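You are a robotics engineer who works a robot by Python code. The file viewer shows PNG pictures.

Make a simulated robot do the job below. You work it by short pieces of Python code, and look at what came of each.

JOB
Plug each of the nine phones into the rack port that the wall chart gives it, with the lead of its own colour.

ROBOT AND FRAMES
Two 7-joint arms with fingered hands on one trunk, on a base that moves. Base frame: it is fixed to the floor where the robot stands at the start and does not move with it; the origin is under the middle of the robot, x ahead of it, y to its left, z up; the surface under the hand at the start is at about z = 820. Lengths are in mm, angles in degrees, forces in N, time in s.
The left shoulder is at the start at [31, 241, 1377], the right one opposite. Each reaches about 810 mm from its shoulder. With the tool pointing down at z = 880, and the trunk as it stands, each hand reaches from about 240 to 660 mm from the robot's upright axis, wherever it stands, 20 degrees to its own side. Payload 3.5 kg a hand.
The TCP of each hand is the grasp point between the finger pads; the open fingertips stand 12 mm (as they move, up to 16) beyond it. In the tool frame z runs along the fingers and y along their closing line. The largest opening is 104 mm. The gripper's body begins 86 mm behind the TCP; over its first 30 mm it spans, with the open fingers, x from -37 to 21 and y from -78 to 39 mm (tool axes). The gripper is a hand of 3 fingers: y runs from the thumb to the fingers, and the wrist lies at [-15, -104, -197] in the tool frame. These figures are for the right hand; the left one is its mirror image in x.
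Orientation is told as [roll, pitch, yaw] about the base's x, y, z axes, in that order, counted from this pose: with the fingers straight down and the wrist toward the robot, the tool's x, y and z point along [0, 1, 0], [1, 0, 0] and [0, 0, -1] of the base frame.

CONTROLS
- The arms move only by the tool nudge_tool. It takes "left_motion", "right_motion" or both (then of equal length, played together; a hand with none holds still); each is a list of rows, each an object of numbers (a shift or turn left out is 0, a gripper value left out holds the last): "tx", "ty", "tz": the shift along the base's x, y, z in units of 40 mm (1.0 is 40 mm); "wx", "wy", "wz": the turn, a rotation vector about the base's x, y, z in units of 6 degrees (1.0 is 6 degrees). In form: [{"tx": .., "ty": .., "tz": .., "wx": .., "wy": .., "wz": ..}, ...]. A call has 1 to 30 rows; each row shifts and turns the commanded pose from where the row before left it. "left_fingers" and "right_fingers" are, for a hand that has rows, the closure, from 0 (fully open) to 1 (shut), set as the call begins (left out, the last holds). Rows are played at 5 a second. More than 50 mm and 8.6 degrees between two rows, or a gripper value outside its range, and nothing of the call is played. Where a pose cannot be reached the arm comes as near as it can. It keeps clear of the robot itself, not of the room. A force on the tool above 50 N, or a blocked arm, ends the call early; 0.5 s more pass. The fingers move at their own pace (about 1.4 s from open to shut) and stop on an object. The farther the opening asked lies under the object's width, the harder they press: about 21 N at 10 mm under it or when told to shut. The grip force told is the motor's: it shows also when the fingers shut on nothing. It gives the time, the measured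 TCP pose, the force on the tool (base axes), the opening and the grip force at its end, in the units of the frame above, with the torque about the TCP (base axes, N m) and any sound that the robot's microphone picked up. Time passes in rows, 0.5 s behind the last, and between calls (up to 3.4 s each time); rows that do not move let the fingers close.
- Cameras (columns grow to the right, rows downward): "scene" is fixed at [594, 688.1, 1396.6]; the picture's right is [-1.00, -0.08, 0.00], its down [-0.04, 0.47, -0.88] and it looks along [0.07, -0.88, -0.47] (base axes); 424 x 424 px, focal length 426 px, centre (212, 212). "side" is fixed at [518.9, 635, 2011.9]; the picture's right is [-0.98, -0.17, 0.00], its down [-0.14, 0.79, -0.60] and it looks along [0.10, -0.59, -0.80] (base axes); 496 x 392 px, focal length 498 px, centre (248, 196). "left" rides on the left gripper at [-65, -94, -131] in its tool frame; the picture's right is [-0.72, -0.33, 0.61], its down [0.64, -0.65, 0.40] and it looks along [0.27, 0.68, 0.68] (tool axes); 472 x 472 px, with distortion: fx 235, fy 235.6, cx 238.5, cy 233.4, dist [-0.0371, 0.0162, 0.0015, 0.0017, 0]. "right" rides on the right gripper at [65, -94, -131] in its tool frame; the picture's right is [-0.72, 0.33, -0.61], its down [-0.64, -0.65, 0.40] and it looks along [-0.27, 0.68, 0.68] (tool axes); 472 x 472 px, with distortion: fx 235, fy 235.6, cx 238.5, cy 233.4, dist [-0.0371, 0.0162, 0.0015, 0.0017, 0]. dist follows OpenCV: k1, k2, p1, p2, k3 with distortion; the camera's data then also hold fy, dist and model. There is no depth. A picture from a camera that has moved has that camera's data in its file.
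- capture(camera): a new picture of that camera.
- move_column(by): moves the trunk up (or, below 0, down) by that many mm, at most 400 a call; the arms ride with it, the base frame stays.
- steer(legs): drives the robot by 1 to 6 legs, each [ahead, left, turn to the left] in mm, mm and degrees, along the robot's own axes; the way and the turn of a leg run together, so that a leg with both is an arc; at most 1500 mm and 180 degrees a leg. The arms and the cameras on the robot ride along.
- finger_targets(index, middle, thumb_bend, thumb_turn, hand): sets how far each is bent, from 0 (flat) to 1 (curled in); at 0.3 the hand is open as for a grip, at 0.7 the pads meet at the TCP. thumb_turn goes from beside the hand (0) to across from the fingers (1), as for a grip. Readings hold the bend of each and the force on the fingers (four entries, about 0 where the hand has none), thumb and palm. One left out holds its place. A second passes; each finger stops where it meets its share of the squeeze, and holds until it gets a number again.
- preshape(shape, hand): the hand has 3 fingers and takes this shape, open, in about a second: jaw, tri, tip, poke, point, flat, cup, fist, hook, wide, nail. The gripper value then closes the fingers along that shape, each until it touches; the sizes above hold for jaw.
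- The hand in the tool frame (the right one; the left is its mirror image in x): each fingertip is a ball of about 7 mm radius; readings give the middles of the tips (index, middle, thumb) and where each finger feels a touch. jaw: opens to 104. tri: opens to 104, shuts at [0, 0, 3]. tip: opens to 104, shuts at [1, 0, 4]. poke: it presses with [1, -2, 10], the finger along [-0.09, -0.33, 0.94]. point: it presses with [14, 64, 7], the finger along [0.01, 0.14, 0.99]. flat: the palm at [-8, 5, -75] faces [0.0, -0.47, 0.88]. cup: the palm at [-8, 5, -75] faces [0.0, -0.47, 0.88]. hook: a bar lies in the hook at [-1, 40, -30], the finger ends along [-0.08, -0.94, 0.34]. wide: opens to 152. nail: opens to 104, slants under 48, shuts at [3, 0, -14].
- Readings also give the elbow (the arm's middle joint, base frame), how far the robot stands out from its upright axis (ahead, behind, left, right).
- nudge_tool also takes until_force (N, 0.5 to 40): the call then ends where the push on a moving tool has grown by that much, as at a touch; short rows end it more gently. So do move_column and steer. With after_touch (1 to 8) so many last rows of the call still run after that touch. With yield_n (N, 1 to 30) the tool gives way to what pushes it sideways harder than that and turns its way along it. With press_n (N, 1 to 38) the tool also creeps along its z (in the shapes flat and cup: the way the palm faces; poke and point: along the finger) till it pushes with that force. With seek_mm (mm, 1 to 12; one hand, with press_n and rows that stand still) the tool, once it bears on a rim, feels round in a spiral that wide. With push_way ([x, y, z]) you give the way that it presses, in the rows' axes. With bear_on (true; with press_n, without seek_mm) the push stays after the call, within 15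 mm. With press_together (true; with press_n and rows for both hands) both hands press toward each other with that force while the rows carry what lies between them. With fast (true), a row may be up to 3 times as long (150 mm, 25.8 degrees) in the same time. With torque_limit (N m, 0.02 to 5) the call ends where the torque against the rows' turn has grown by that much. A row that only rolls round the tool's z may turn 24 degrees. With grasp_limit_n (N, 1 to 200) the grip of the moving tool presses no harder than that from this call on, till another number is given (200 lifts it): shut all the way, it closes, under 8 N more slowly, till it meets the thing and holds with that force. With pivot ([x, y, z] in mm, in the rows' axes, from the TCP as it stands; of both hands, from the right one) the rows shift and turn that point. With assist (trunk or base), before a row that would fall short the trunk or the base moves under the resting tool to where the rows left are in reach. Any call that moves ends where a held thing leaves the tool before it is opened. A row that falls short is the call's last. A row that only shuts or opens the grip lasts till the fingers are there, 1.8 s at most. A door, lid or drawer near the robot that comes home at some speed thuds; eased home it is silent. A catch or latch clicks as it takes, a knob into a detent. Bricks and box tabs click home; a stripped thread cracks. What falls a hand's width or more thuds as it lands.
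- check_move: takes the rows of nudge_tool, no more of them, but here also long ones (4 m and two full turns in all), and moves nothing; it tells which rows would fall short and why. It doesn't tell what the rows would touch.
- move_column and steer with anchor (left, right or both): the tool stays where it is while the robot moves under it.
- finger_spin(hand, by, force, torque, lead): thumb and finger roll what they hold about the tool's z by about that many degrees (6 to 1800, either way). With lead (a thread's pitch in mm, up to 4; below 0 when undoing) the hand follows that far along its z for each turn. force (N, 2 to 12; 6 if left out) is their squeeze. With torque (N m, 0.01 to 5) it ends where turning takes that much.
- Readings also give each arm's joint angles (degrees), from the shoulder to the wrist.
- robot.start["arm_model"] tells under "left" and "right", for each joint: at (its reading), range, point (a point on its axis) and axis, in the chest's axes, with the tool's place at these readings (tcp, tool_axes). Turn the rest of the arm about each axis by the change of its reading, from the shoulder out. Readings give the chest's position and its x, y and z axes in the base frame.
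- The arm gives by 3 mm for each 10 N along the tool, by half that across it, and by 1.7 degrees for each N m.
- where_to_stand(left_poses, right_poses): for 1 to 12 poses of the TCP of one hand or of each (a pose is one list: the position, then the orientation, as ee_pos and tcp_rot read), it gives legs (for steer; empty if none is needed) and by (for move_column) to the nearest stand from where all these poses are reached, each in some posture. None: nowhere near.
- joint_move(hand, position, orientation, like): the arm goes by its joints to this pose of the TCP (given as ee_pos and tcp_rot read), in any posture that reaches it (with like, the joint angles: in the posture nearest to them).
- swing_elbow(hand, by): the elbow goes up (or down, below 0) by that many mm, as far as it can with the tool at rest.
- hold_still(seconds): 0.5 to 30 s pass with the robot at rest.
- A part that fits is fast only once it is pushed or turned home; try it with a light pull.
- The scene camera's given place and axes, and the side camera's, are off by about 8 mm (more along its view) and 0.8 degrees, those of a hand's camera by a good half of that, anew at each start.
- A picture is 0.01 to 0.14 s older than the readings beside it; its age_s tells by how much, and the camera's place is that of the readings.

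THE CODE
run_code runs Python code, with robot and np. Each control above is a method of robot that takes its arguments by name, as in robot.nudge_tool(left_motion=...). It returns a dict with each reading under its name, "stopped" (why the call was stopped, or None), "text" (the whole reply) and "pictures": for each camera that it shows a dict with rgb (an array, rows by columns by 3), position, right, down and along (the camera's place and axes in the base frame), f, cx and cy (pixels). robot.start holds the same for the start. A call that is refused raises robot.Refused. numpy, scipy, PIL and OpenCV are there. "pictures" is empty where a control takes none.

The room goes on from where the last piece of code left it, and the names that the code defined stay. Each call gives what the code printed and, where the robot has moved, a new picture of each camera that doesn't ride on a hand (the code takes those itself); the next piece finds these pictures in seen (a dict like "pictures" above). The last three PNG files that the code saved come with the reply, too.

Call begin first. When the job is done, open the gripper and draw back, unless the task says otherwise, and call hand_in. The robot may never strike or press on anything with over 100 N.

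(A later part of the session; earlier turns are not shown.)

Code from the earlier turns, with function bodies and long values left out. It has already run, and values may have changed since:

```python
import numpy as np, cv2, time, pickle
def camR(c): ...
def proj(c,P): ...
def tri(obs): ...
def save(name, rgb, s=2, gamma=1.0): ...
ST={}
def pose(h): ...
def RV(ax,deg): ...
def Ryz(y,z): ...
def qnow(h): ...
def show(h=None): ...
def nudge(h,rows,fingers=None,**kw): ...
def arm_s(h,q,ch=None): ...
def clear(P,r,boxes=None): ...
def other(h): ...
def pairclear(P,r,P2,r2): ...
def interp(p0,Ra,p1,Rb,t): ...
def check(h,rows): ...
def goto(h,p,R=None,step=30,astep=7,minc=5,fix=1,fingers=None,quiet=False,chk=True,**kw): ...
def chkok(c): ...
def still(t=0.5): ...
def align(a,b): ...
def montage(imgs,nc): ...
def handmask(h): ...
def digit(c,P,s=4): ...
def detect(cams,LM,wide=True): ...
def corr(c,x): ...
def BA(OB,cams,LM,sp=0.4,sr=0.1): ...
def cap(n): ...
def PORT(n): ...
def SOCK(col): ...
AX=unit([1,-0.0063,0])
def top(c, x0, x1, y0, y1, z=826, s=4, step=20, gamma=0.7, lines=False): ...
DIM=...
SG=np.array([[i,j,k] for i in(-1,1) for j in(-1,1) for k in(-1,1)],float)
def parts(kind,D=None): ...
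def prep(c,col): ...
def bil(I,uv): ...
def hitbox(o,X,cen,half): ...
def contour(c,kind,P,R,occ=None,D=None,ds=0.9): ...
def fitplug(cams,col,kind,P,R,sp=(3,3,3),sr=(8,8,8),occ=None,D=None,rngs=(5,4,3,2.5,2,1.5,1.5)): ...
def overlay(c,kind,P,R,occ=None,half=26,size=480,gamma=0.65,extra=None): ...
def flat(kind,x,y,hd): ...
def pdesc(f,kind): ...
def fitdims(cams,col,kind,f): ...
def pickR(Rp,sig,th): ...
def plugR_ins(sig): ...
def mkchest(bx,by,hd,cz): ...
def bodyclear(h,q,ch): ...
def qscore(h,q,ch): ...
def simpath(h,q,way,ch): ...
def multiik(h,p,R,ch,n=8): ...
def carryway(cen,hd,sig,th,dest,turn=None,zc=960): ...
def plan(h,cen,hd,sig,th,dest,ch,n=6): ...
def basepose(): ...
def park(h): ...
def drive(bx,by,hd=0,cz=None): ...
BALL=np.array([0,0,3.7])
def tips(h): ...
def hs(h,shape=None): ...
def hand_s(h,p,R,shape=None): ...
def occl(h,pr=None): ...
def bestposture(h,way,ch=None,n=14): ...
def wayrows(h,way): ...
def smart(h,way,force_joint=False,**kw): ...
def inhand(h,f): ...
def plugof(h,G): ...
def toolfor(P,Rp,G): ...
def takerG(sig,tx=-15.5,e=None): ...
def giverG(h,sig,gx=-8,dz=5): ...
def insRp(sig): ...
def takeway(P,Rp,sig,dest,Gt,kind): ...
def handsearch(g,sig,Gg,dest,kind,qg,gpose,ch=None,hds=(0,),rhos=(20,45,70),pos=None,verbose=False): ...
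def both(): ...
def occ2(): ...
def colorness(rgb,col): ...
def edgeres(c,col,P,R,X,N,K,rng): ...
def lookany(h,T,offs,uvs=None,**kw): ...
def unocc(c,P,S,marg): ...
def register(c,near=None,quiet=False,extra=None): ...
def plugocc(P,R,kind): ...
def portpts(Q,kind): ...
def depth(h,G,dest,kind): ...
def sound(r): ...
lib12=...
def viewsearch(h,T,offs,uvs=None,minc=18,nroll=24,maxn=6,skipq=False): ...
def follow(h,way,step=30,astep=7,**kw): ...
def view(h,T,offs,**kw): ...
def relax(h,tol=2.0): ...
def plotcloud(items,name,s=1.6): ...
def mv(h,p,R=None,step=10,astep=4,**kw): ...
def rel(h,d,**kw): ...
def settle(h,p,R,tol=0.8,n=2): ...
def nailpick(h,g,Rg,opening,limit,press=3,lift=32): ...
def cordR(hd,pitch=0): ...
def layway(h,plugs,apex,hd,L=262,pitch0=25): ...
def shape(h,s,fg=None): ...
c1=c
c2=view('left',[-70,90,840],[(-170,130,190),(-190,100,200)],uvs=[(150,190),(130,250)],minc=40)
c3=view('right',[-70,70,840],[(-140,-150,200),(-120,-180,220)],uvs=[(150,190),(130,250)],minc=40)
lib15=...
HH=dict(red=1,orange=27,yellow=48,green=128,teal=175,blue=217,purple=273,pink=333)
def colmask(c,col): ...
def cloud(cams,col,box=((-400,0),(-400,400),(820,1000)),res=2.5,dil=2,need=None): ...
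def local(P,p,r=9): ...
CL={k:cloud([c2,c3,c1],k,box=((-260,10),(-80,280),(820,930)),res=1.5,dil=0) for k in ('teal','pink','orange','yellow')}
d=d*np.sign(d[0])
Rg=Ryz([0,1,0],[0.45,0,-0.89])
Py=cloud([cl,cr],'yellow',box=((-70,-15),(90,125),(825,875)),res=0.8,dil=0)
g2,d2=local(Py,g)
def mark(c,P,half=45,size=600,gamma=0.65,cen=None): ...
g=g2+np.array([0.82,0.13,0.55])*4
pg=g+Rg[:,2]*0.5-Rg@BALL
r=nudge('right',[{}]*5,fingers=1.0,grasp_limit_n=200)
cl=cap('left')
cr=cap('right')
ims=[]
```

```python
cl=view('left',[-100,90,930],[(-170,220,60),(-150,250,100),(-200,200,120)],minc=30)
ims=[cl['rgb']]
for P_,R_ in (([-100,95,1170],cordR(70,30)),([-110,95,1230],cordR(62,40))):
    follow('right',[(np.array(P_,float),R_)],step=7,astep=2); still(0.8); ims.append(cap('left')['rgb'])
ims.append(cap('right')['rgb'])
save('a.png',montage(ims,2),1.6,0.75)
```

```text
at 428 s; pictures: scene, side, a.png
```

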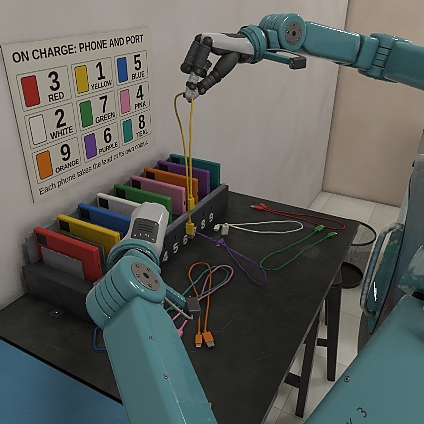

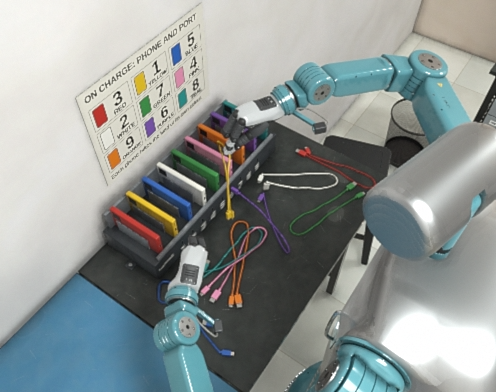

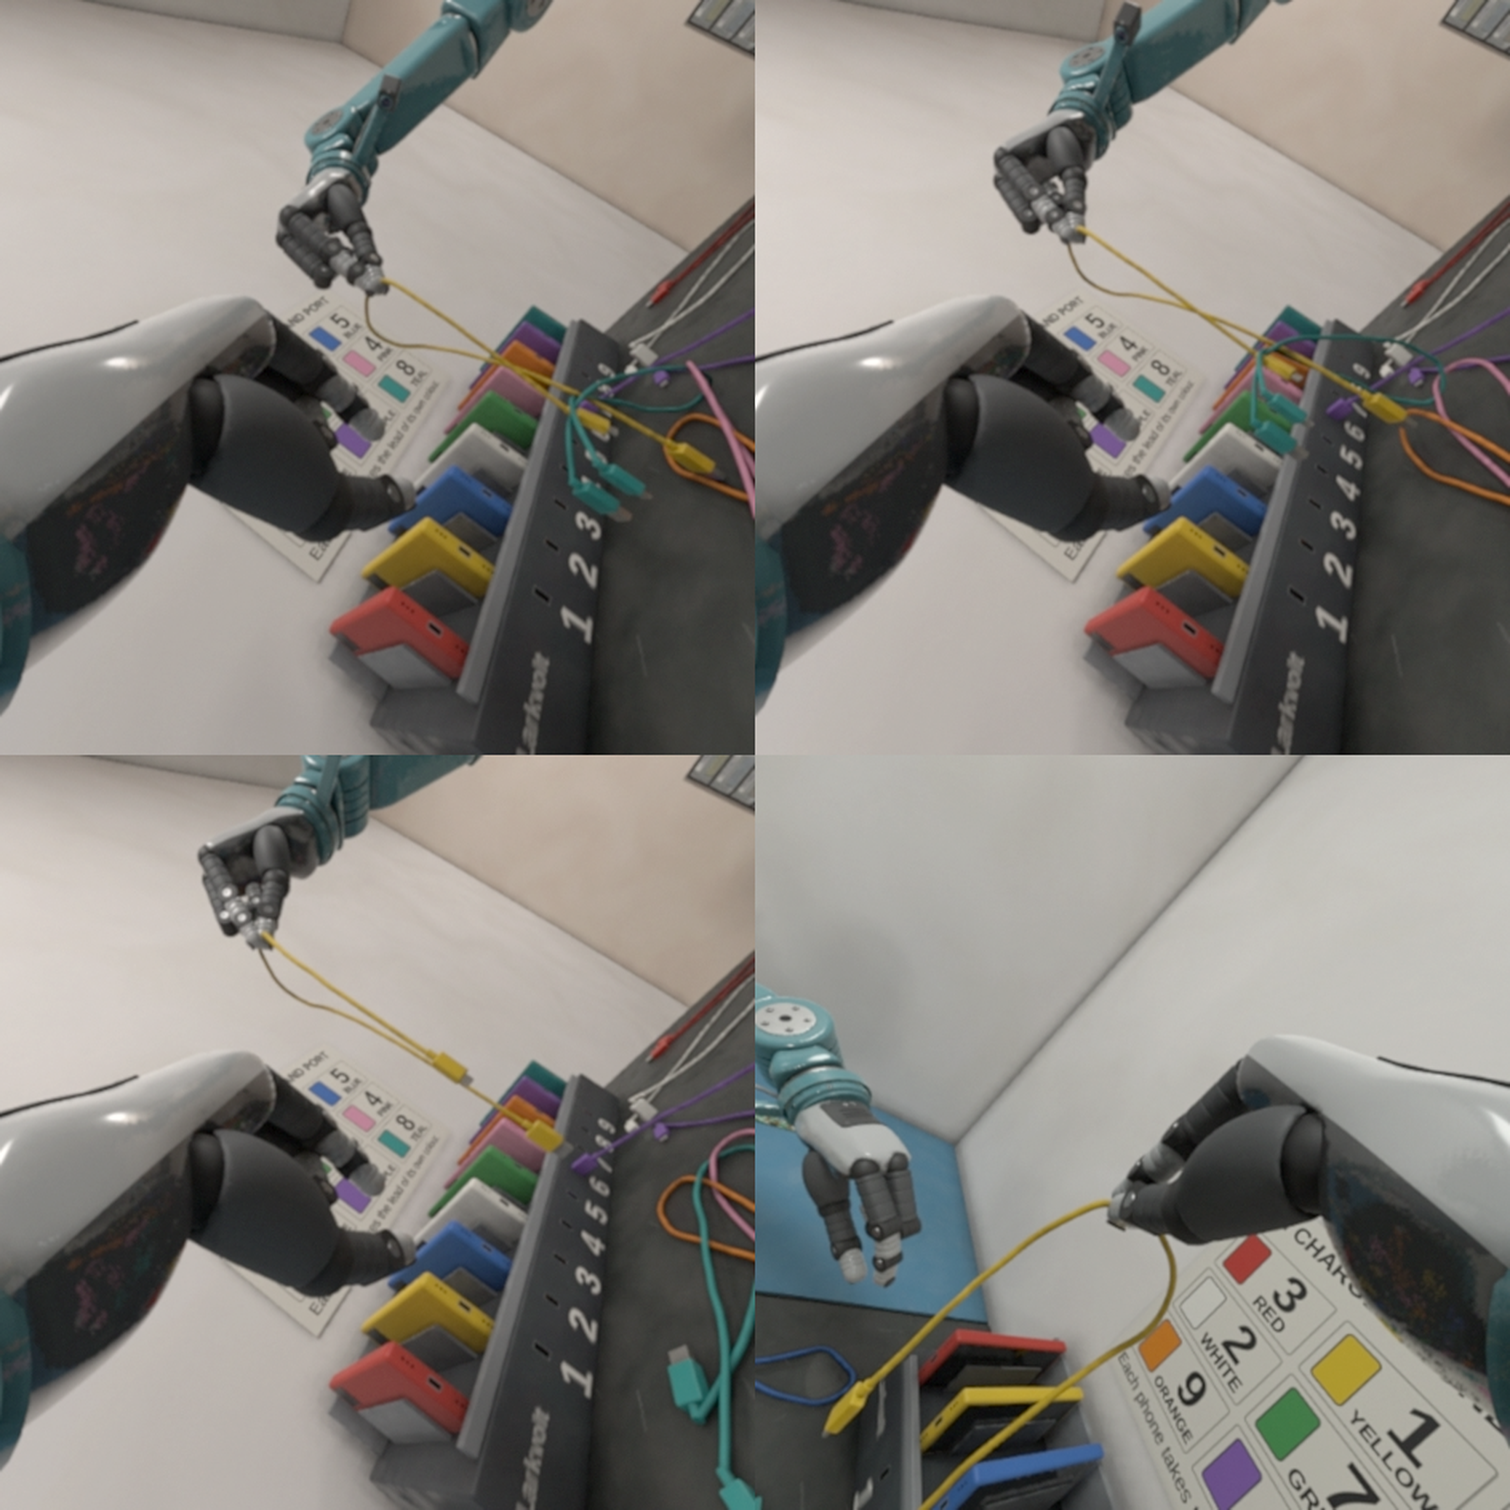

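```python
lib16 = r'''
def blob(c,col,P,rad=60,kind='A'):
    m=colmask(c,col); dt=cv2.distanceTransform(m,cv2.DIST_L2,5); uv=proj(c,P); sc=235/np.linalg.norm(P-c['position'])
    Y,X=np.mgrid[:m.shape[0],:m.shape[1]]; s=cv2.GaussianBlur(dt,(0,0),max(1,4*sc))*(np.hypot(X-uv[0],Y-uv[1])<rad*sc)
    if c['name'] in('left','right') and col=='white': s=s*(1-handmask(c['name']))
    j,i=np.unravel_index(s.argmax(),s.shape); return np.array([i,j],float)
def hangR(psi):
    Z=RV([0,0,1],psi)@np.array([1.,0,0]); X=np.array([0,0,-1.]); return np.array([X,np.cross(Z,X),Z]).T
def iou(cams,col,kind,P,R,occ=None):
    out=[]
    for c in cams:
        m=colorness(c['rgb'],col)>0.45; d=DIM[kind]; B=np.zeros(m.shape,np.uint8); hb=np.array([d['L'],d['W'],d['T']])/2-0.3
        V=proj(c,P+(SG*hb+[-d['L']/2,0,0])@R.T); cv2.fillConvexPoly(B,np.round(cv2.convexHull(V.astype(np.float32))*16).astype(np.int32),1,8,4)
        ring=cv2.dilate(B,np.ones((9,9),np.uint8))>0; out.append((m&(B>0)).sum()/max(1,((m&ring)|(B>0)).sum()))
    return float(np.mean(out))
def findhang(cams,col,kind,guess,rad=50,occ=None,cen=None):
    if cen is None: cen,e=tri([(c,blob(c,col,np.array(guess,float),rad)) for c in cams])
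    best=[]
    for psi in range(0,180,30):
        R=hangR(psi); f=fitplug(cams,col,kind,cen+R[:,0]*DIM[kind]['L']/2,R,sp=(4,4,4),sr=(25,8,8),occ=occ,rngs=(5,4,3,2))
        best.append((f['q']+iou(cams,col,kind,f['P'],f['R']),f))
    best.sort(key=lambda x:-x[0]); f=best[0][1]
    return fitplug(cams,col,kind,f['P'],f['R'],sp=(2,2,2),sr=(10,6,6),occ=occ,rngs=(3,2,1.5,1.5))
def hdesc(f,kind):
    R=f['R']; cen=f['P']-R[:,0]*DIM[kind]['L']/2
    return 'cen %s X %s psi %.0f q %.2f sd %s'%(cen.round(1),R[:,0],np.degrees(np.arctan2(R[1,2],R[0,2])),f['q'],f['sd'].round(1))
def flipR(R): return R@np.diag([1,-1,-1.])
'''
open('lib16.py','w').write(lib16); exec(lib16)
follow('right',[(np.array([-150,110,1280.]),cordR(60,45))],step=6,astep=2); still(4)
G0=np.array([-150,105,950.])
c1=view('left',G0,[(-130,130,60),(-150,120,40)],minc=30); still(1); c1b=cap('left')
c2=view('left',G0,[(20,190,70),(0,200,90)],minc=30)
print(blob(c1,'yellow',G0),blob(c1b,'yellow',G0))
f=findhang([c1b,c2],'yellow','A',G0); print(hdesc(f,'A'))
save('a.png',montage([overlay(k,'A',f['P'],f['R'],None,half=40,size=500) for k in (c1,c1b,c2)],3),1)
```

```text
[293. 223.] [293. 223.]
cen [-135.4   92.7  988.4] X [-0.04 -0.01 -1.  ] psi 14 q 0.19 sd [0.5 0.5 0.3 2.1 0.7 1.4]
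at 440 s; pictures: scene, side, a.png
```

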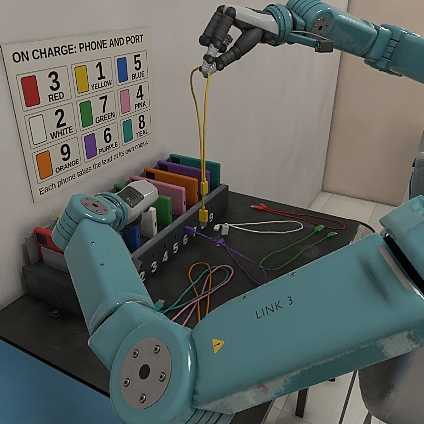

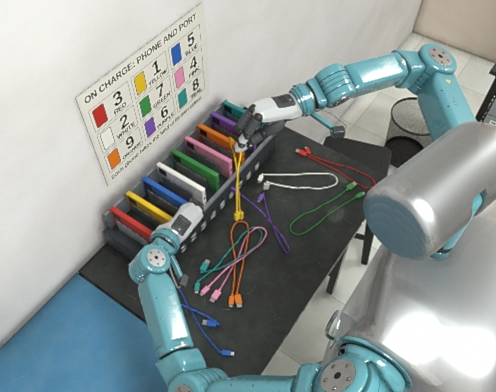

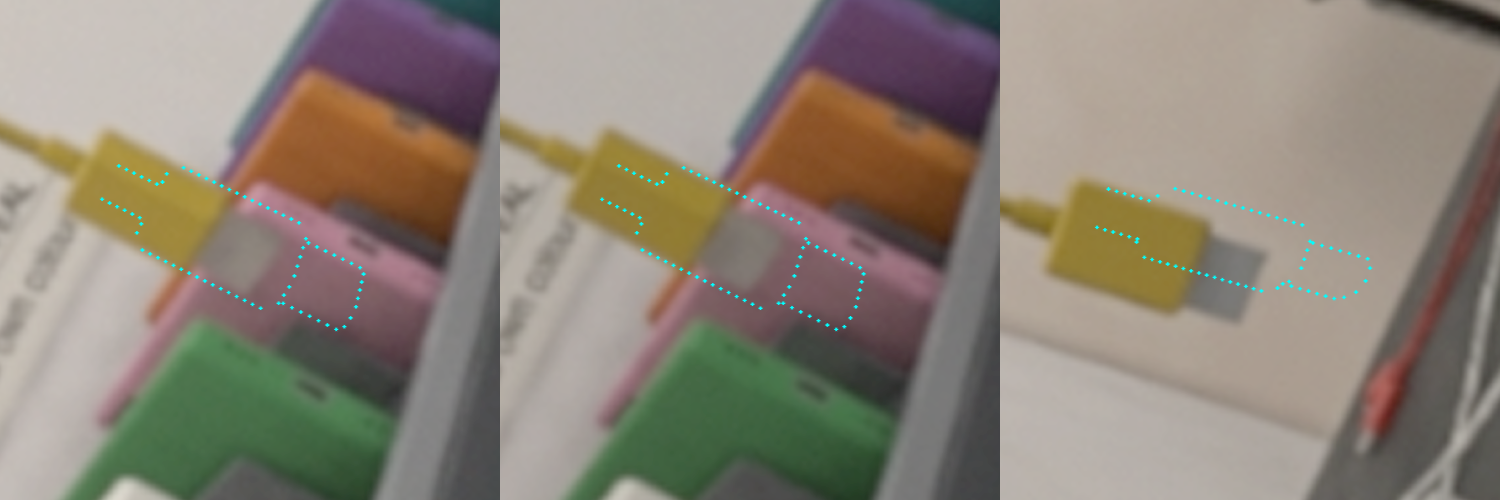

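```python
f=findhang([c1b,c2],'yellow','A',[-137,95,1003],30); print(hdesc(f,'A'))
save('a.png',montage([overlay(k,'A',f['P'],f['R'],None,half=30,size=500) for k in (c1b,c2)],2),1)
lib17 = r'''
SIG={'left':1,'right':-1}
TX={'A':-14.5,'C':-14.5}
def insway(h,P,R,dest,kind,G):
    """plug poses from the take to the socket"""
    Ri=insRp(SIG[h]); l=DIM[kind]['l']; pm,Rm=interp(P,R,dest+[-70,0,50],Ri,0.5); pm[2]=max(pm[2],P[2]-25)
    return [toolfor(pm,Rm,G),toolfor(dest+[-65,0,55],Ri,G),toolfor(dest-AX*(l+14),Ri,G),toolfor(dest,Ri,G)]
def takeplan(h,f,kind,dest,verbose=True):
    G=takerG(SIG[h],TX[kind]); out=[]
    for R in (f['R'],flipR(f['R'])):
        p,Rt=toolfor(f['P'],R,G); way=[(p-55*Rt[:,2],Rt),(p,Rt)]+insway(h,f['P'],R,dest,kind,G)
        sc,qs=bestposture(h,way,n=8); cl=-99
        if qs is not None: cl=pairclear(*arm_s(h,qs[1]),*arm_s(other(h),qnow(other(h))))
        if verbose: print('  option psi %.0f score %.0f pair %.0f'%(np.degrees(np.arctan2(R[1,2],R[0,2])),sc,cl), None if qs is None else qs[1].round(0))
        out.append((min(sc,cl-15),R,way,qs))
    out.sort(key=lambda x:-x[0]); return out[0]
'''
open('lib17.py','w').write(lib17); exec(lib17)
sc,Rk,way,qs=takeplan('left',f,'A',PORT(1))
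fc=findhang([c1b,c2],'yellow','C',[-150,140,1085],50); print(hdesc(fc,'C'))
save('b.png',montage([k['rgb'] for k in (c1b,c2)],2),1.5,0.75)
```

```text
cen [-129.8   88.1 1001.8] X [-0.01  0.02 -1.  ] psi 85 q 0.68 sd [0.2 0.1 0.2 1.  0.9 0.5]
  option psi 85 score -99 pair -99 None
  option psi -95 score -99 pair -99 None
cen [-161.9  143.9 1090.6] X [-0.03  0.01 -1.  ] psi -9 q 0.57 sd [0.2 0.2 0.1 1.7 0.4 0.8]
at 440 s; pictures: a.png, b.png
```

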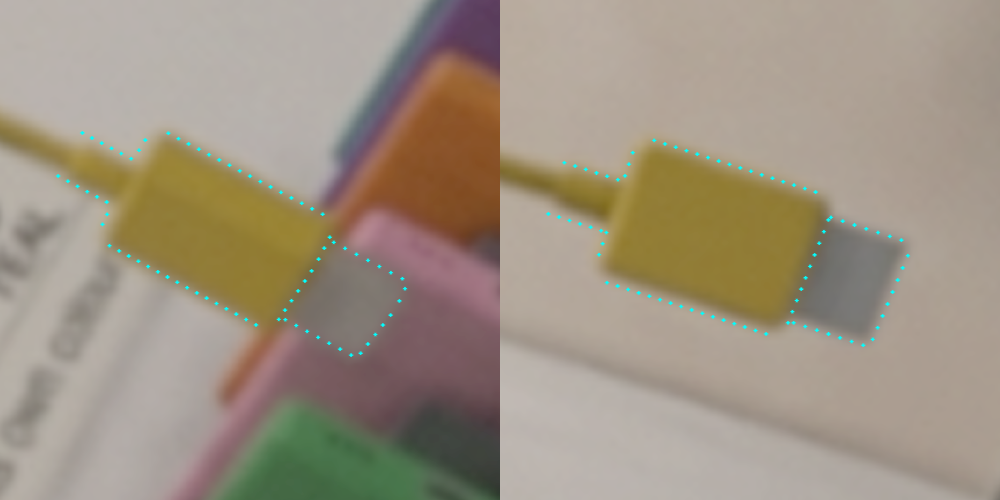

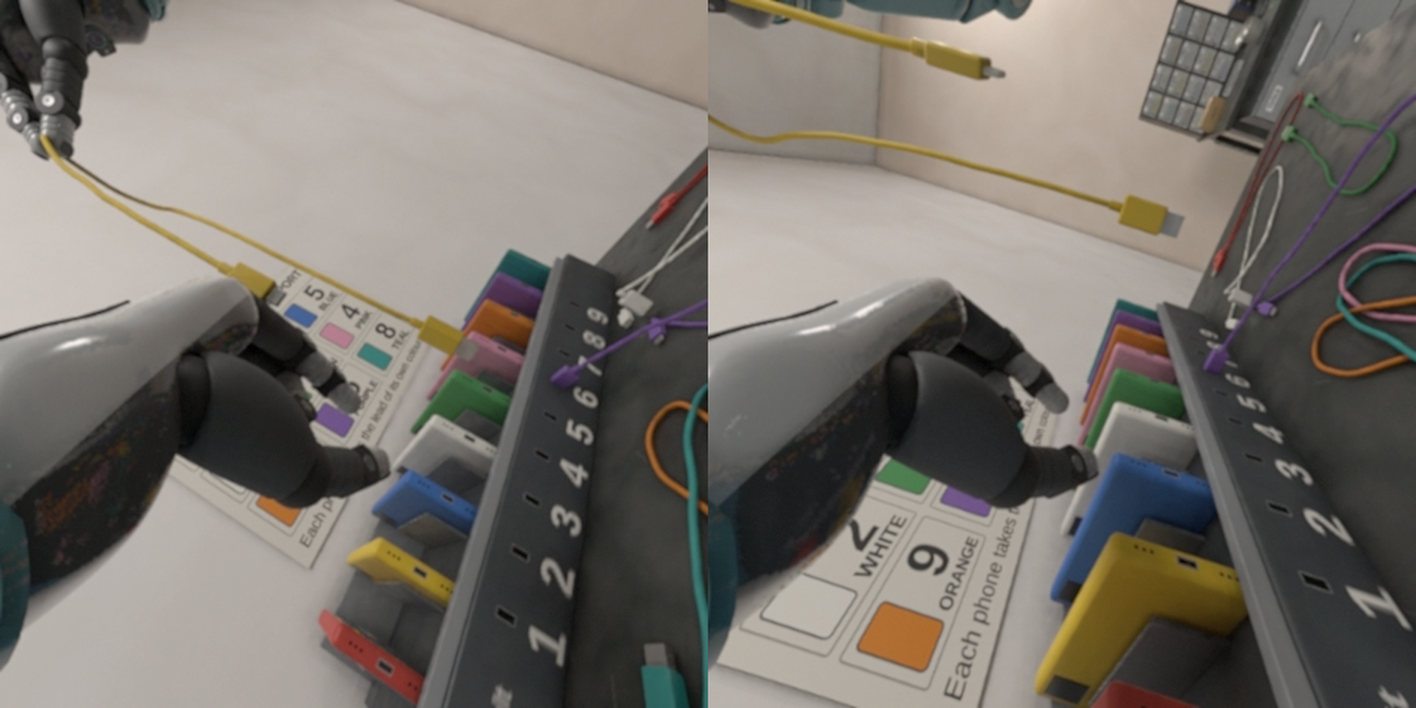

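```python
p,Rr=pose('right'); way=[(np.array([-160,110,1280.]),cordR(115,45))]; print(check('right',wayrows('right',way))['text'][:200])
follow('right',way,step=6,astep=2); still(4)
G0=np.array([-130,115,1002.])
c2=cap('left'); c1=view('left',G0,[(-130,130,50),(-150,120,40)],minc=30)
f=findhang([c1,c2],'yellow','A',G0,40); print(hdesc(f,'A'))
save('a.png',montage([overlay(k,'A',f['P'],f['R'],None,half=30,size=500) for k in (c1,c2)],2),1)
sc,Rk,way,qs=takeplan('left',f,'A',PORT(1))
```

```text
every row is in reach
right fingertips at the last pose, as now bent (base frame): [[643.0, 5.0, 1279.0], [655.0, -43.0, 1319.0], [646.0, -1.0, 1275.0]]
cen [-129.1   62.4  994.4] X [-0.01 -0.18 -0.98] psi 75 q 0.22 sd [0.4 0.3 0.7 6.4 2.2 1.1]
  option psi 75 score -99 pair -99 None
  option psi -105 score -99 pair -99 None
at 453 s; pictures: scene, side, a.png
```

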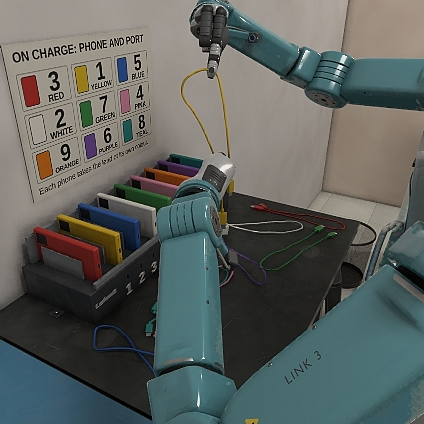

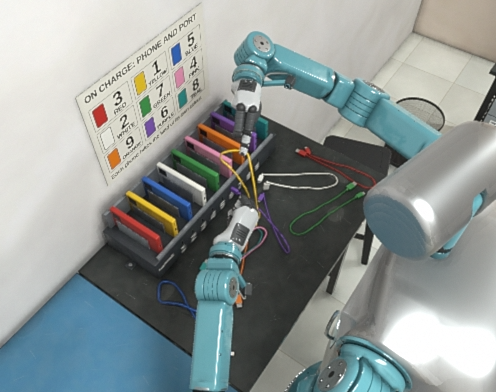

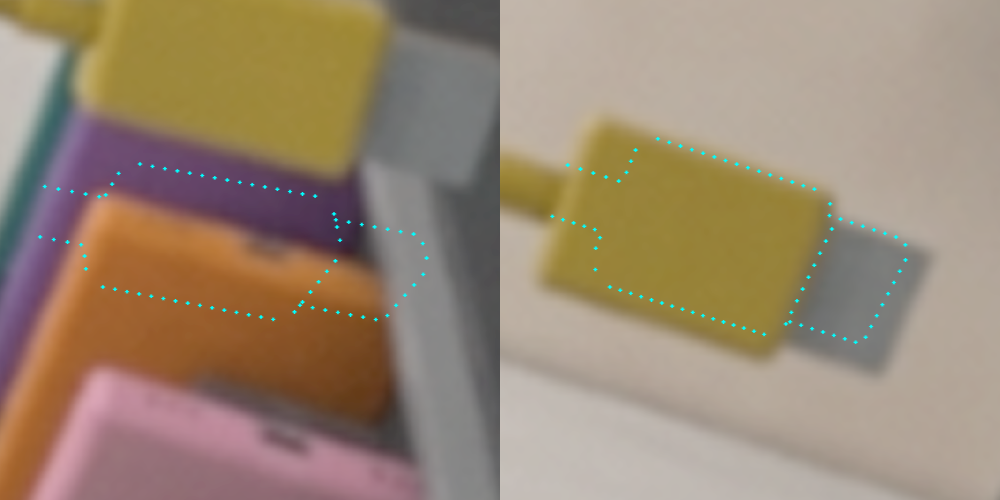

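```python
c3=cap('left'); cr=cap('right')
save('a.png',montage([k['rgb'] for k in (c2,c1,c3,cr)],2),1.6,0.75); show()
print(blob(c1,'yellow',G0,40),blob(c2,'yellow',G0,40),proj(c1,G0),proj(c2,G0))
```

```text
left p [-146.2  117.7 1085.6] y [-0.18 -0.74  0.65] z [ 0.64 -0.59 -0.5 ] F [-0.1 -0.4 -0.5] w 22.0 gf 0.0 q [ 37.  32. -48. 118.  68. -22. -54.]
right p [-159.   111.4 1279. ] y [-0.3   0.64  0.71] z [-0.29  0.65 -0.7 ] F [-0.2  0.8 -0.6] w 0.0 gf 20.7 q [ 83.  27. -50.  72. 145. -84. -60.]
[357. 286.] [291. 145.] [345.16 332.54] [291.25 145.02]
at 453 s; pictures: a.png
```

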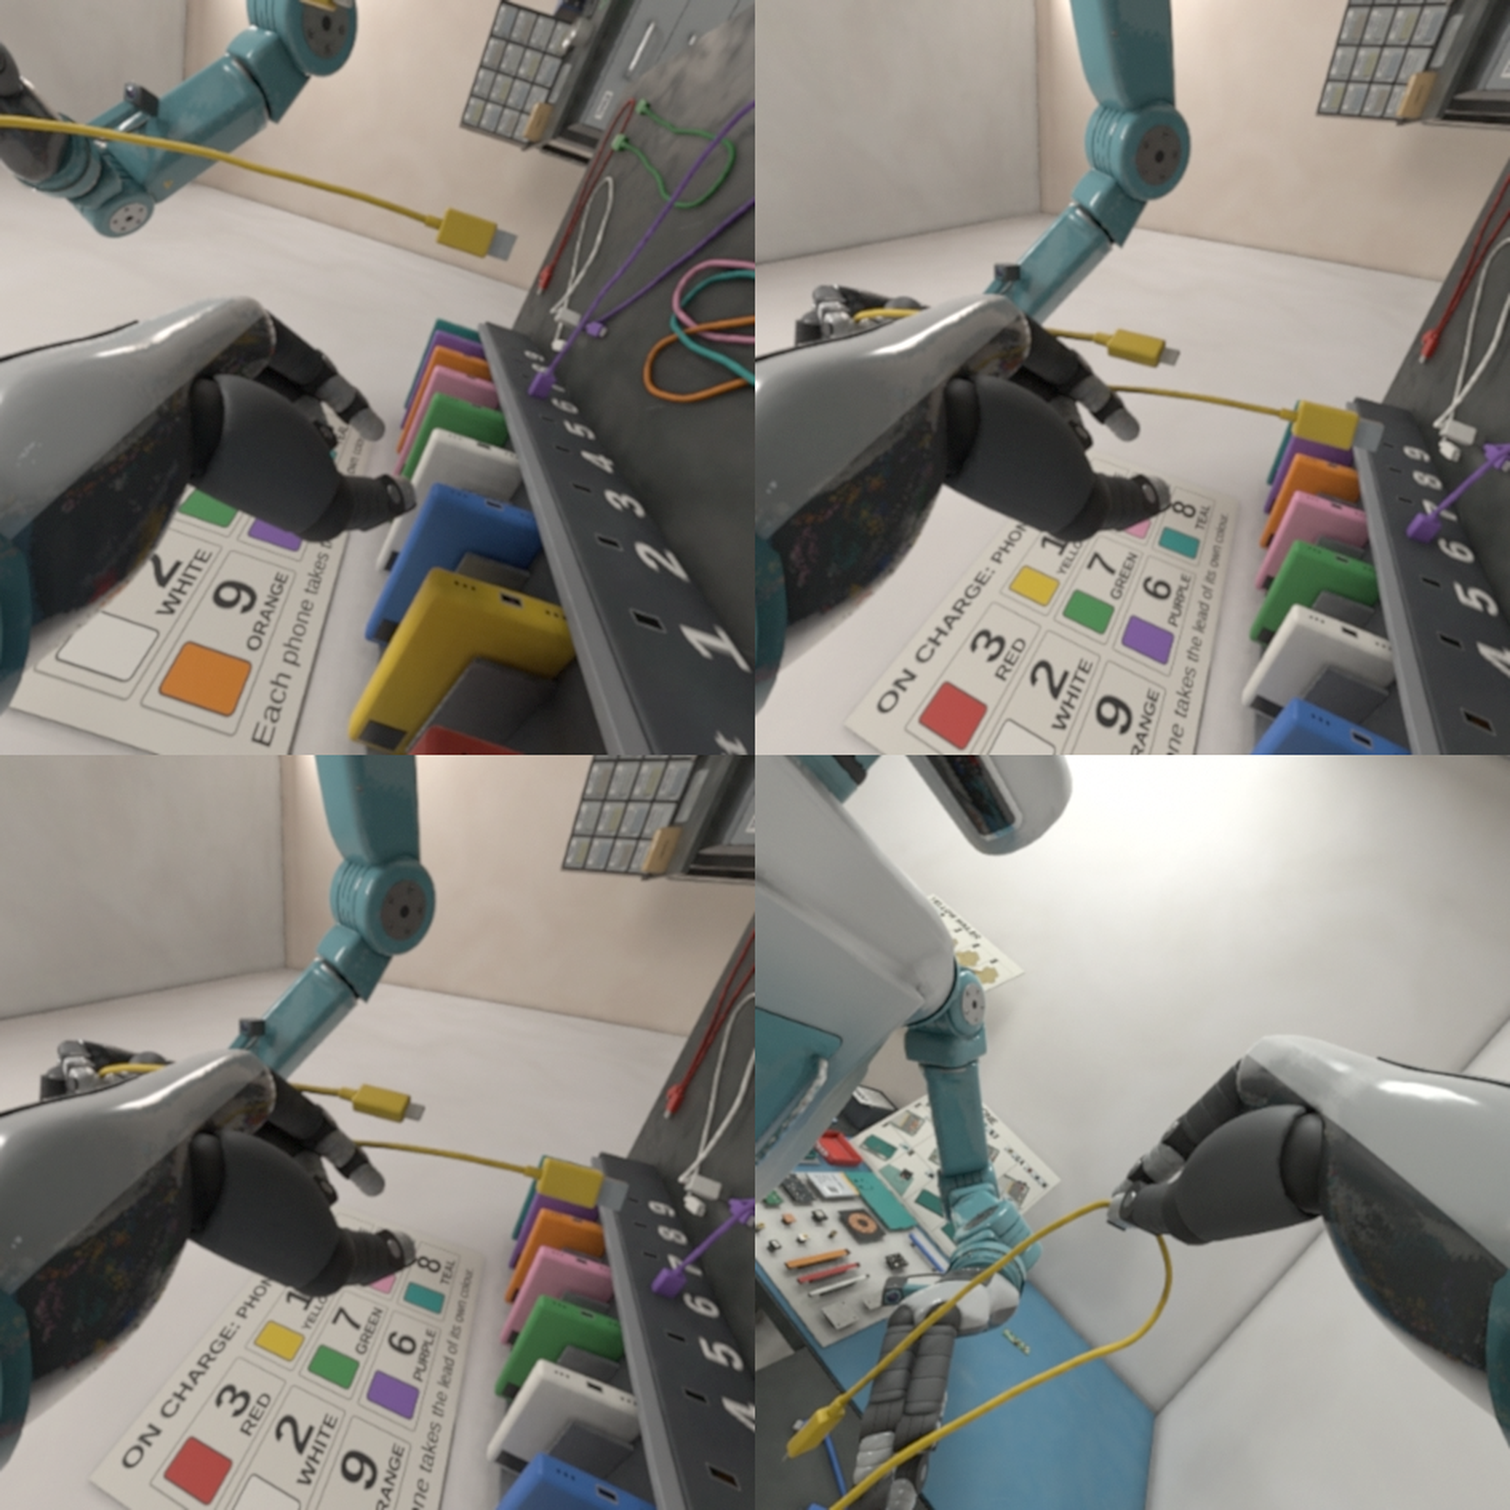

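```python
OBST=np.zeros((0,4))
def line_obst(a,b,r,n=None):
    a=np.array(a,float);b=np.array(b,float); n=n or int(np.linalg.norm(b-a)/20)+2
    return np.c_[np.linspace(a,b,n),np.full(n,r)]
def others(h):
    P,r=arm_s(other(h),qnow(other(h))); return np.vstack([P,OBST[:,:3]]),np.r_[r,OBST[:,3]]
def pathclear(h,p0,Ra,p1,Rb,n=12,skip0=True):
    P2,r2=others(h); a=[];b=[]
    for t in np.linspace(0,1,n+1)[1 if skip0 else 0:]:
        p,R=interp(p0,Ra,p1,Rb,t); P,r=hand_s(h,p,R); a.append(clear(P,r).min()); b.append(pairclear(P,r,P2,r2))
    return min(a),min(b)
exec(lib12.replace("P2,r2=arm_s(other(h),qnow(other(h)))","P2,r2=others(h)"))
rel('left',[-30,75,-10],step=10); still(4)
OBST=np.vstack([line_obst([-130,115,985],[-130,115,1280],6),line_obst([-195,118,1070],[-185,115,1280],6)])
c1=cap('left'); c2=view('left',G0,[(20,190,50),(0,200,70)],minc=30)
f=findhang([c1,c2],'yellow','A',G0,40); print(hdesc(f,'A'))
save('a.png',montage([overlay(k,'A',f['P'],f['R'],None,half=30,size=500) for k in (c1,c2)],2),1)
sc,Rk,way,qs=takeplan('left',f,'A',PORT(1))
```

```text
cen [-128.6  112.8 1000.7] X [ 0.01  0.   -1.  ] psi 82 q 0.54 sd [0.1 0.1 0.3 2.  1.  0.6]
  option psi 82 score -99 pair -99 None
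  option psi -98 score -99 pair -99 None
at 462 s; pictures: scene, side, a.png
```

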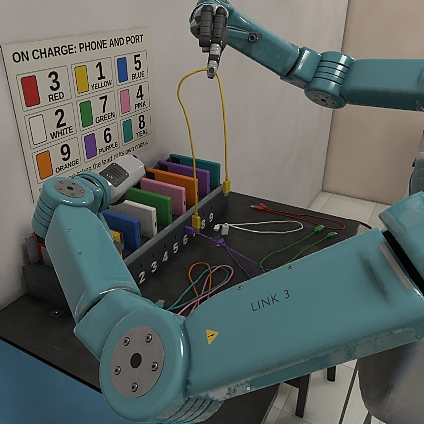

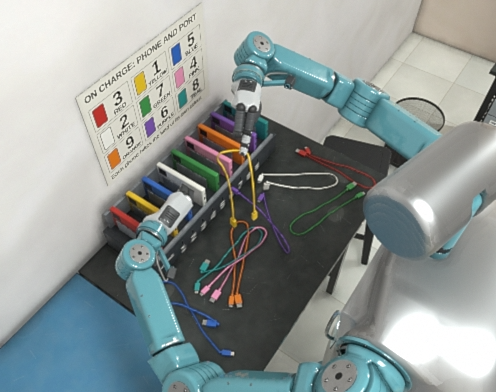

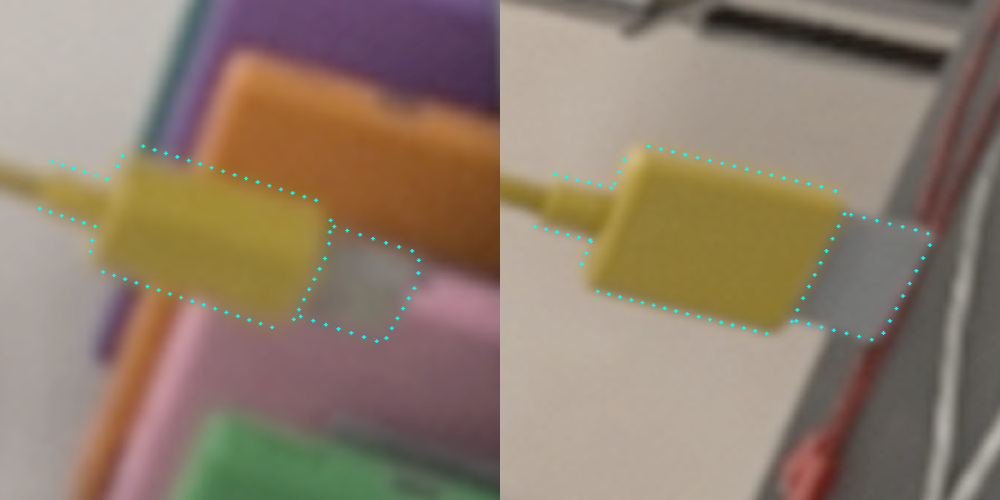

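```python
lib18 = r'''
def psiof(R): return np.degrees(np.arctan2(R[1,2],R[0,2]))
def insway(h,P,R,dest,kind,G):
    Ri=insRp(SIG[h]); l=DIM[kind]['l']; pre=[]; psi=psiof(R); s=SIG[h]
    if psi*s>25 or psi*s<-100:
        n=int(np.ceil(abs(psi)/60))
        for t in np.linspace(0,1,n+1)[1:]: pre.append(toolfor(P,RV([0,0,1],-psi*t)@R,G))
        R=RV([0,0,1],-psi)@R
    pm,Rm=interp(P,R,dest+[-70,0,50],Ri,0.5); pm[2]=max(pm[2],P[2]-25)
    return pre+[toolfor(pm,Rm,G),toolfor(dest+[-65,0,55],Ri,G),toolfor(dest-AX*(l+14),Ri,G),toolfor(dest,Ri,G)]
'''
open('lib18.py','w').write(lib18); exec(lib18)
for P_ in ([-128,112,990],[-150,200,990],[-190,250,990]):
    print(P_)
    for psi in (-100,-80,-60,-30,0,30,60,80):
        G=takerG(1,-14.5); R=hangR(psi); P_=np.array(P_,float); p,Rt=toolfor(P_,R,G); way=[(p-55*Rt[:,2],Rt),(p,Rt)]
        s1,q1=bestposture('left',way,n=8); s2,q2=bestposture('left',way+insway('left',P_,R,PORT(1),'A',G),n=8)
        print('  ',psi,round(s1),round(s2),None if q1 is None else q1[1].round())
```

```text
[-128, 112, 990]
   -100 -99 -99 None
   -80 -99 -99 None
   -60 34 34 [ 71.  15. -67.  65. 108. -67. -11.]
   -30 48 38 [ 69.  30. -75.  96.  78. -42.  41.]
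   0 25 25 [ 35.  13. -41. 114.  23. -73.  67.]
   30 16 17 [ 26.  -2. -45. 116. -16. -89.  87.]
   60 4 -8 [ 105.   -8. -119.  103. -126.   94.   11.]
   80 5 -99 [ 104.  -18. -120.   87. -110.  101.   19.]
[-150, 200, 990]
   -100 -99 -99 None
   -80 18 17 [  90.   19. -105.   56.  -30.   75.  135.]
   -60 38 37 [ 64.  29. -59.  78. 107. -72. -11.]
   -30 39 35 [ 56.  42. -59. 105.  82. -50.  31.]
   0 16 16 [  49.   44.  -59.  124. -145.   57.  -94.]
   30 4 4 [ 16.   5. -32. 131. -10. -89.  75.]
   60 11 -13 [ 112.    3. -127.  122. -129.   92.   21.]
   80 15 -15 [ 112.   -7. -126.  110. -109.   97.   31.]
[-190, 250, 990]
   -100 16 11 [  90.   20. -105.   58.  -35.   90.  124.]
   -80 24 27 [ 69.  31. -67.  75. 118. -86. -29.]
   -60 40 35 [ 60.  41. -59.  91. 111. -70. -11.]
   -30 29 29 [ 36.  46. -36. 115.  80. -60.  26.]
   0 8 8 [  68.   62.  -85.  134. -149.   44.  -77.]
   30 -99 -99 None
   60 -99 -99 None
   80 11 -35 [ 115.   -3. -129.  125. -109.   96.   41.]
at 462 s; pictures: none, as the robot has not moved
```

```python
rel('left',[-40,150,30],step=25)
way=[(np.array([-221,248,1275.]),cordR(115,45))]; print(check('right',wayrows('right',way))['text'][:40], pathclear('right',*pose('right'),*way[0]))
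OBST=np.zeros((0,4)); follow('right',way,step=6,astep=2); still(5)
G0=np.array([-190,250,996.])
OBST=np.vstack([line_obst(G0-[0,0,20],G0+[0,0,280],6),line_obst([-257,255,1060],[-245,252,1280],6)])
c1=view('left',G0,[(60,170,70),(30,190,70)],minc=30); c2=view('left',G0,[(-70,180,50),(-90,160,60)],minc=30)
f=findhang([c1,c2],'yellow','A',G0,40); print(hdesc(f,'A'))
save('a.png',montage([overlay(k,'A',f['P'],f['R'],None,half=30,size=500) for k in (c1,c2)],2),1)
sc,Rk,way,qs=takeplan('left',f,'A',PORT(1)); show()
```

```text
every row is in reach
right fingertips a (np.float64(188.9091357829027), np.float64(1.9918914177155607))
cen [-192.   254.6 1000.2] X [ 0.   -0.04 -1.  ] psi 71 q 0.67 sd [0.2 0.1 0.3 1.8 1.  0.5]
  option psi 71 score -99 pair -99 None
  option psi -109 score 7 pair 116 [  88.   16. -102.   53.  -38.   97.  117.]
left p [-156.1  292.4 1074.7] y [-0.21 -0.71  0.67] z [ 0.54 -0.66 -0.53] F [-0.5  0.9  0.7] w 22.0 gf 0.1 q [  21.   52.  -22.  113.  131.  -42. -103.]
right p [-221.8  248.8 1276.7] y [-0.3   0.64  0.71] z [-0.3   0.64 -0.7 ] F [ 0.6  0.7 -0.4] w 0.0 gf 21.3 q [ 83.  16. -56.  86. 137. -62. -52.]
at 477 s; pictures: scene, side, a.png
```

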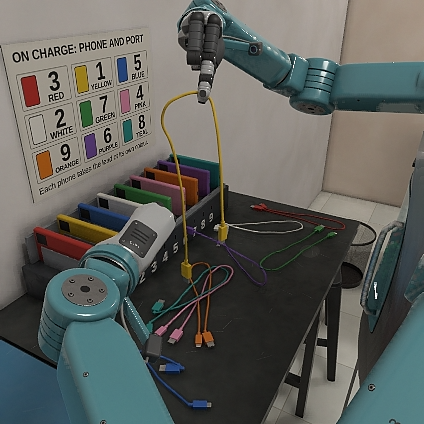

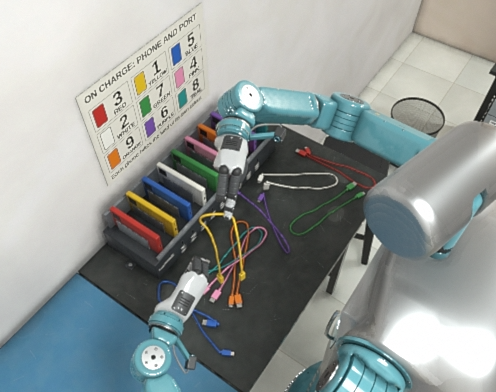

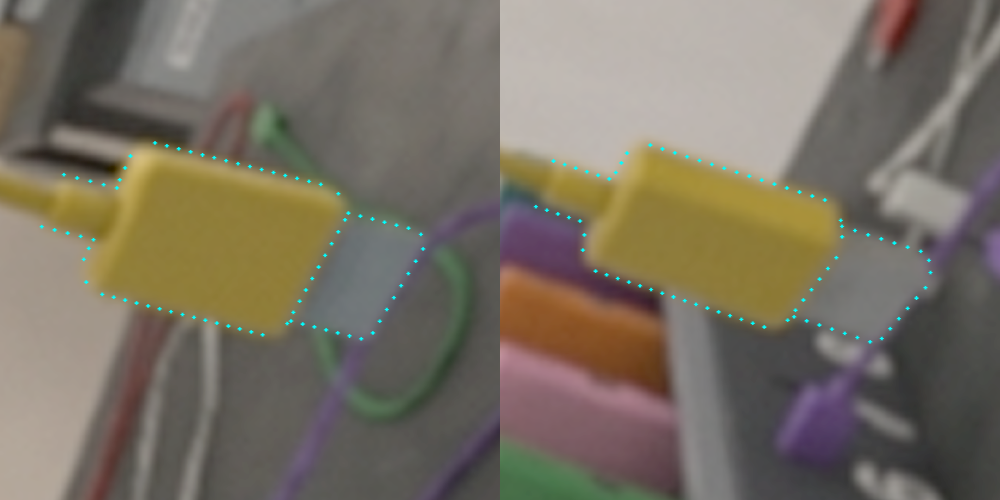

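```python
lib19 = r'''
def goway(h,way,safe=None,like=None,**kw):
    """reach way[0] clear of cords so that the rest can be followed"""
    p0,Ra=pose(h); p1,R1=way[0]; s=1 if h=='left' else -1
    for via in (None,[0,60*s,0],[0,120*s,20],[-60,80*s,20],[50,100*s,40],[0,180*s,40]):
        if via is None: w=[(p0,Ra),(p1,R1)]
        else:
            via=np.array(via,float); pm,Rm=interp(p0,Ra,p1,R1,0.5); w=[(p0,Ra),(p0+via*.7,Ra),(pm+via,Rm),(p1+via*.7,R1),(p1,R1)]
        cl=[pathclear(h,*a,*b,n=10) for a,b in zip(w[:-1],w[1:])]
        if min(c[0] for c in cl)>10 and min(c[1] for c in cl)>8:
            c=check(h,wayrows(h,w[1:]+way[1:]))
            if chkok(c): follow(h,w[1:],**kw); return True
            msg=c['text'][:160]
        else: msg=str(np.round(cl))
    print('  goway failed:',msg); return False
def takefit(h,col,kind,f,extra=()):
    cs=[cap(h)]+list(extra); f2=fitplug(cs,col,kind,f['P'],f['R'],sp=(1.5,1.5,1.5),sr=(6,3,3),occ=occl(h),rngs=(4,3,2,1.5,1.5)); return f2,cs
'''
open('lib19.py','w').write(lib19); exec(lib19)
OBST=np.vstack([line_obst(f['P']+[0,0,0],f['P']+[10,0,280],8),line_obst([-257,255,1060],[-245,252,1280],8)])
ok=goway('left',way); still(); show('left')
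f2=dict(f); f2['R']=Rk
if ok:
    f2,cs=takefit('left','yellow','A',f2); print(hdesc(f2,'A'))
    save('a.png',overlay(cs[0],'A',f2['P'],f2['R'],occl('left'),half=60,size=700,extra=tips('left')),1)
```

```text
left p [-156.9  245.7 1045.8] y [-0.31 -0.95  0.04] z [-0.6   0.17 -0.78] F [0.6 1.1 1. ] w 22.0 gf 0.0 q [  84.    7.  -77.   34.  122. -113.  -60.]
cen [-186.7  254.6 1005.9] X [ 0.    0.01 -1.  ] psi -108 q 0.73 sd [3.  0.9 1.4 2.5 1.3 1.1]
at 482 s; pictures: scene, side, a.png
```

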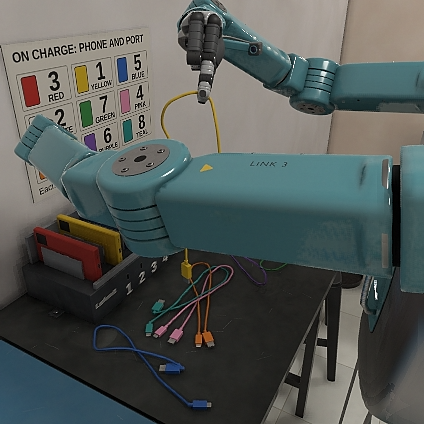

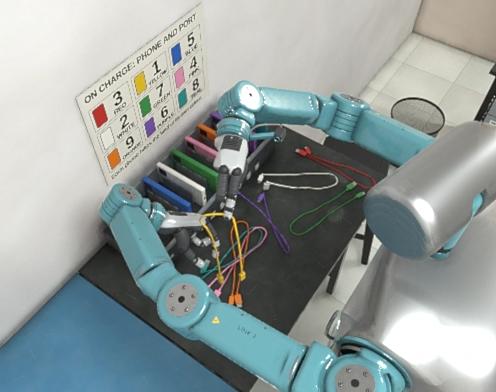

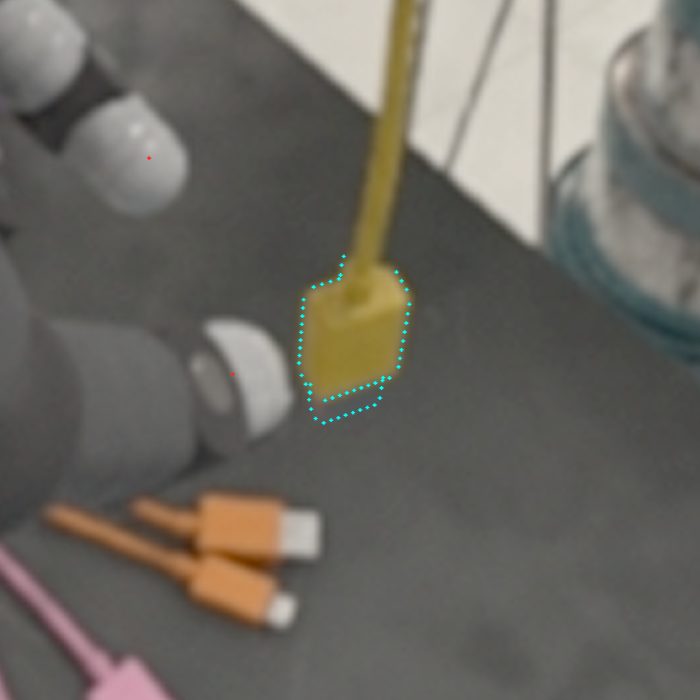

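```python
show('right'); ca=cs[0]
p,Rr=pose('left'); pt,Rt=toolfor(f['P'],Rk,takerG(1,-14.5))
mv('left',pt+np.array([45,-12,5.]),Rt,step=10); still(1); cb=cap('left'); show('right')
f2=fitplug([ca,cb],'yellow','A',f['P'],Rk,sp=(2,2,2),sr=(6,3,3),occ=occl('left')); print(hdesc(f2,'A'))
save('a.png',montage([overlay(k,'A',f2['P'],f2['R'],None,half=40,size=500) for k in (ca,cb)],2),1)
```

```text
right p [-221.7  248.8 1276.7] y [-0.3   0.64  0.71] z [-0.3   0.64 -0.7 ] F [0.4 1.1 0.6] w 0.0 gf 21.2 q [ 83.  16. -56.  85. 137. -62. -52.]
right p [-221.7  248.8 1276.7] y [-0.3   0.64  0.71] z [-0.3   0.64 -0.7 ] F [-1.2  0.2 -1.1] w 0.0 gf 21.4 q [ 83.  16. -56.  85. 137. -62. -52.]
cen [-189.   252.5 1000.2] X [ 0.01  0.01 -1.  ] psi -110 q 0.66 sd [1.2 0.4 0.6 2.2 1.  0.8]
at 484 s; pictures: scene, side, a.png
```

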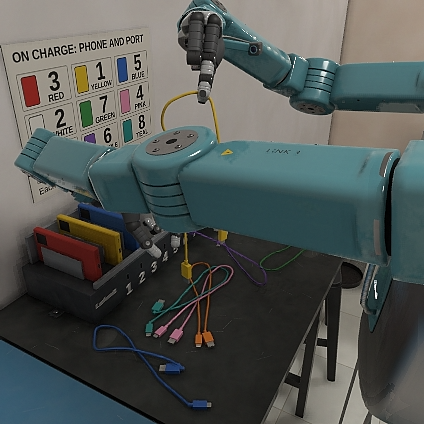

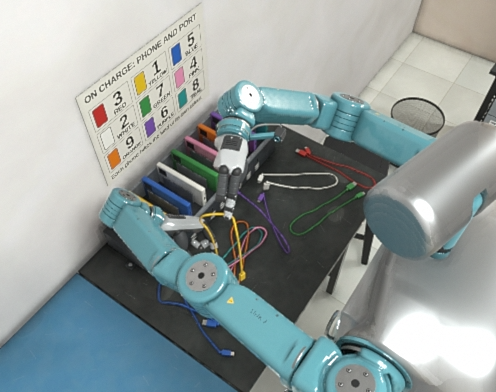

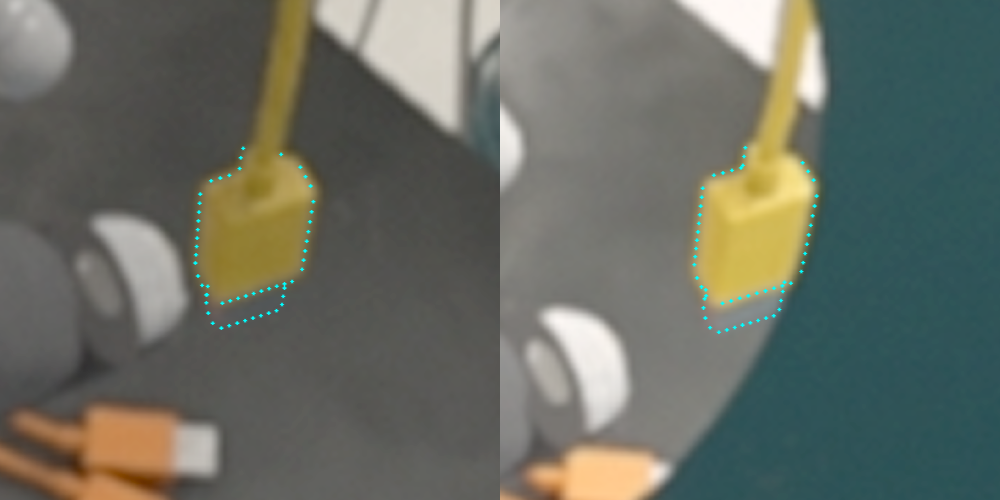

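```python
def take(h,col,kind,f,close=True):
    G=takerG(SIG[h],TX[kind]); pt,Rt=toolfor(f['P'],f['R'],G)
    mv(h,pt-18*Rt[:,2],Rt,step=8); mv(h,pt,Rt,step=5); e=settle(h,pt,Rt,n=1)
    c=cap(h); f2=fitplug([c],col,kind,f['P'],f['R'],sp=(1,1,1),sr=(5,2,2),occ=occl(h),rngs=(3,2,1.5))
    print(' take: err',e,'tips in plug',((tips(h)-f2['P'])@f2['R'])[[0,2]].round(1).tolist(),'q',f2['q'])
    im=overlay(c,kind,f2['P'],f2['R'],occl(h),half=35,size=500,extra=tips(h))
    if close:
        r=nudge(h,[{}]*5,fingers=1.0,grasp_limit_n=200); r=still()
        print(' shut: w',ST[h+'_grip_width'],'gf',ST[h+'_gripper_force'],'touch',r.get(h+'_touch'),ST[h+'_fingertips'])
    return G,im
Gt,im=take('left','yellow','A',f2)
save('a.png',montage([im,overlay(cap('left'),'A',*plugof('left',Gt),occl('left'),half=35,size=500,extra=tips('left'))],2),1)
```

```text
take: err [ 0.1 -1.2 -0.4] tips in plug [[-11.1, 2.0, 19.9], [-10.9, 2.9, -17.9]] q 0.8
 shut: w 2.3 gf 21.5 touch [[-1.1, 5.2, 4.2], None, [0.0, -4.2, 2.6]] [[-0.7, 7.9, 4.0], [9.7, -2.1, -59.0], [-1.2, -8.1, 2.4]]
at 490 s; pictures: scene, side, a.png
```

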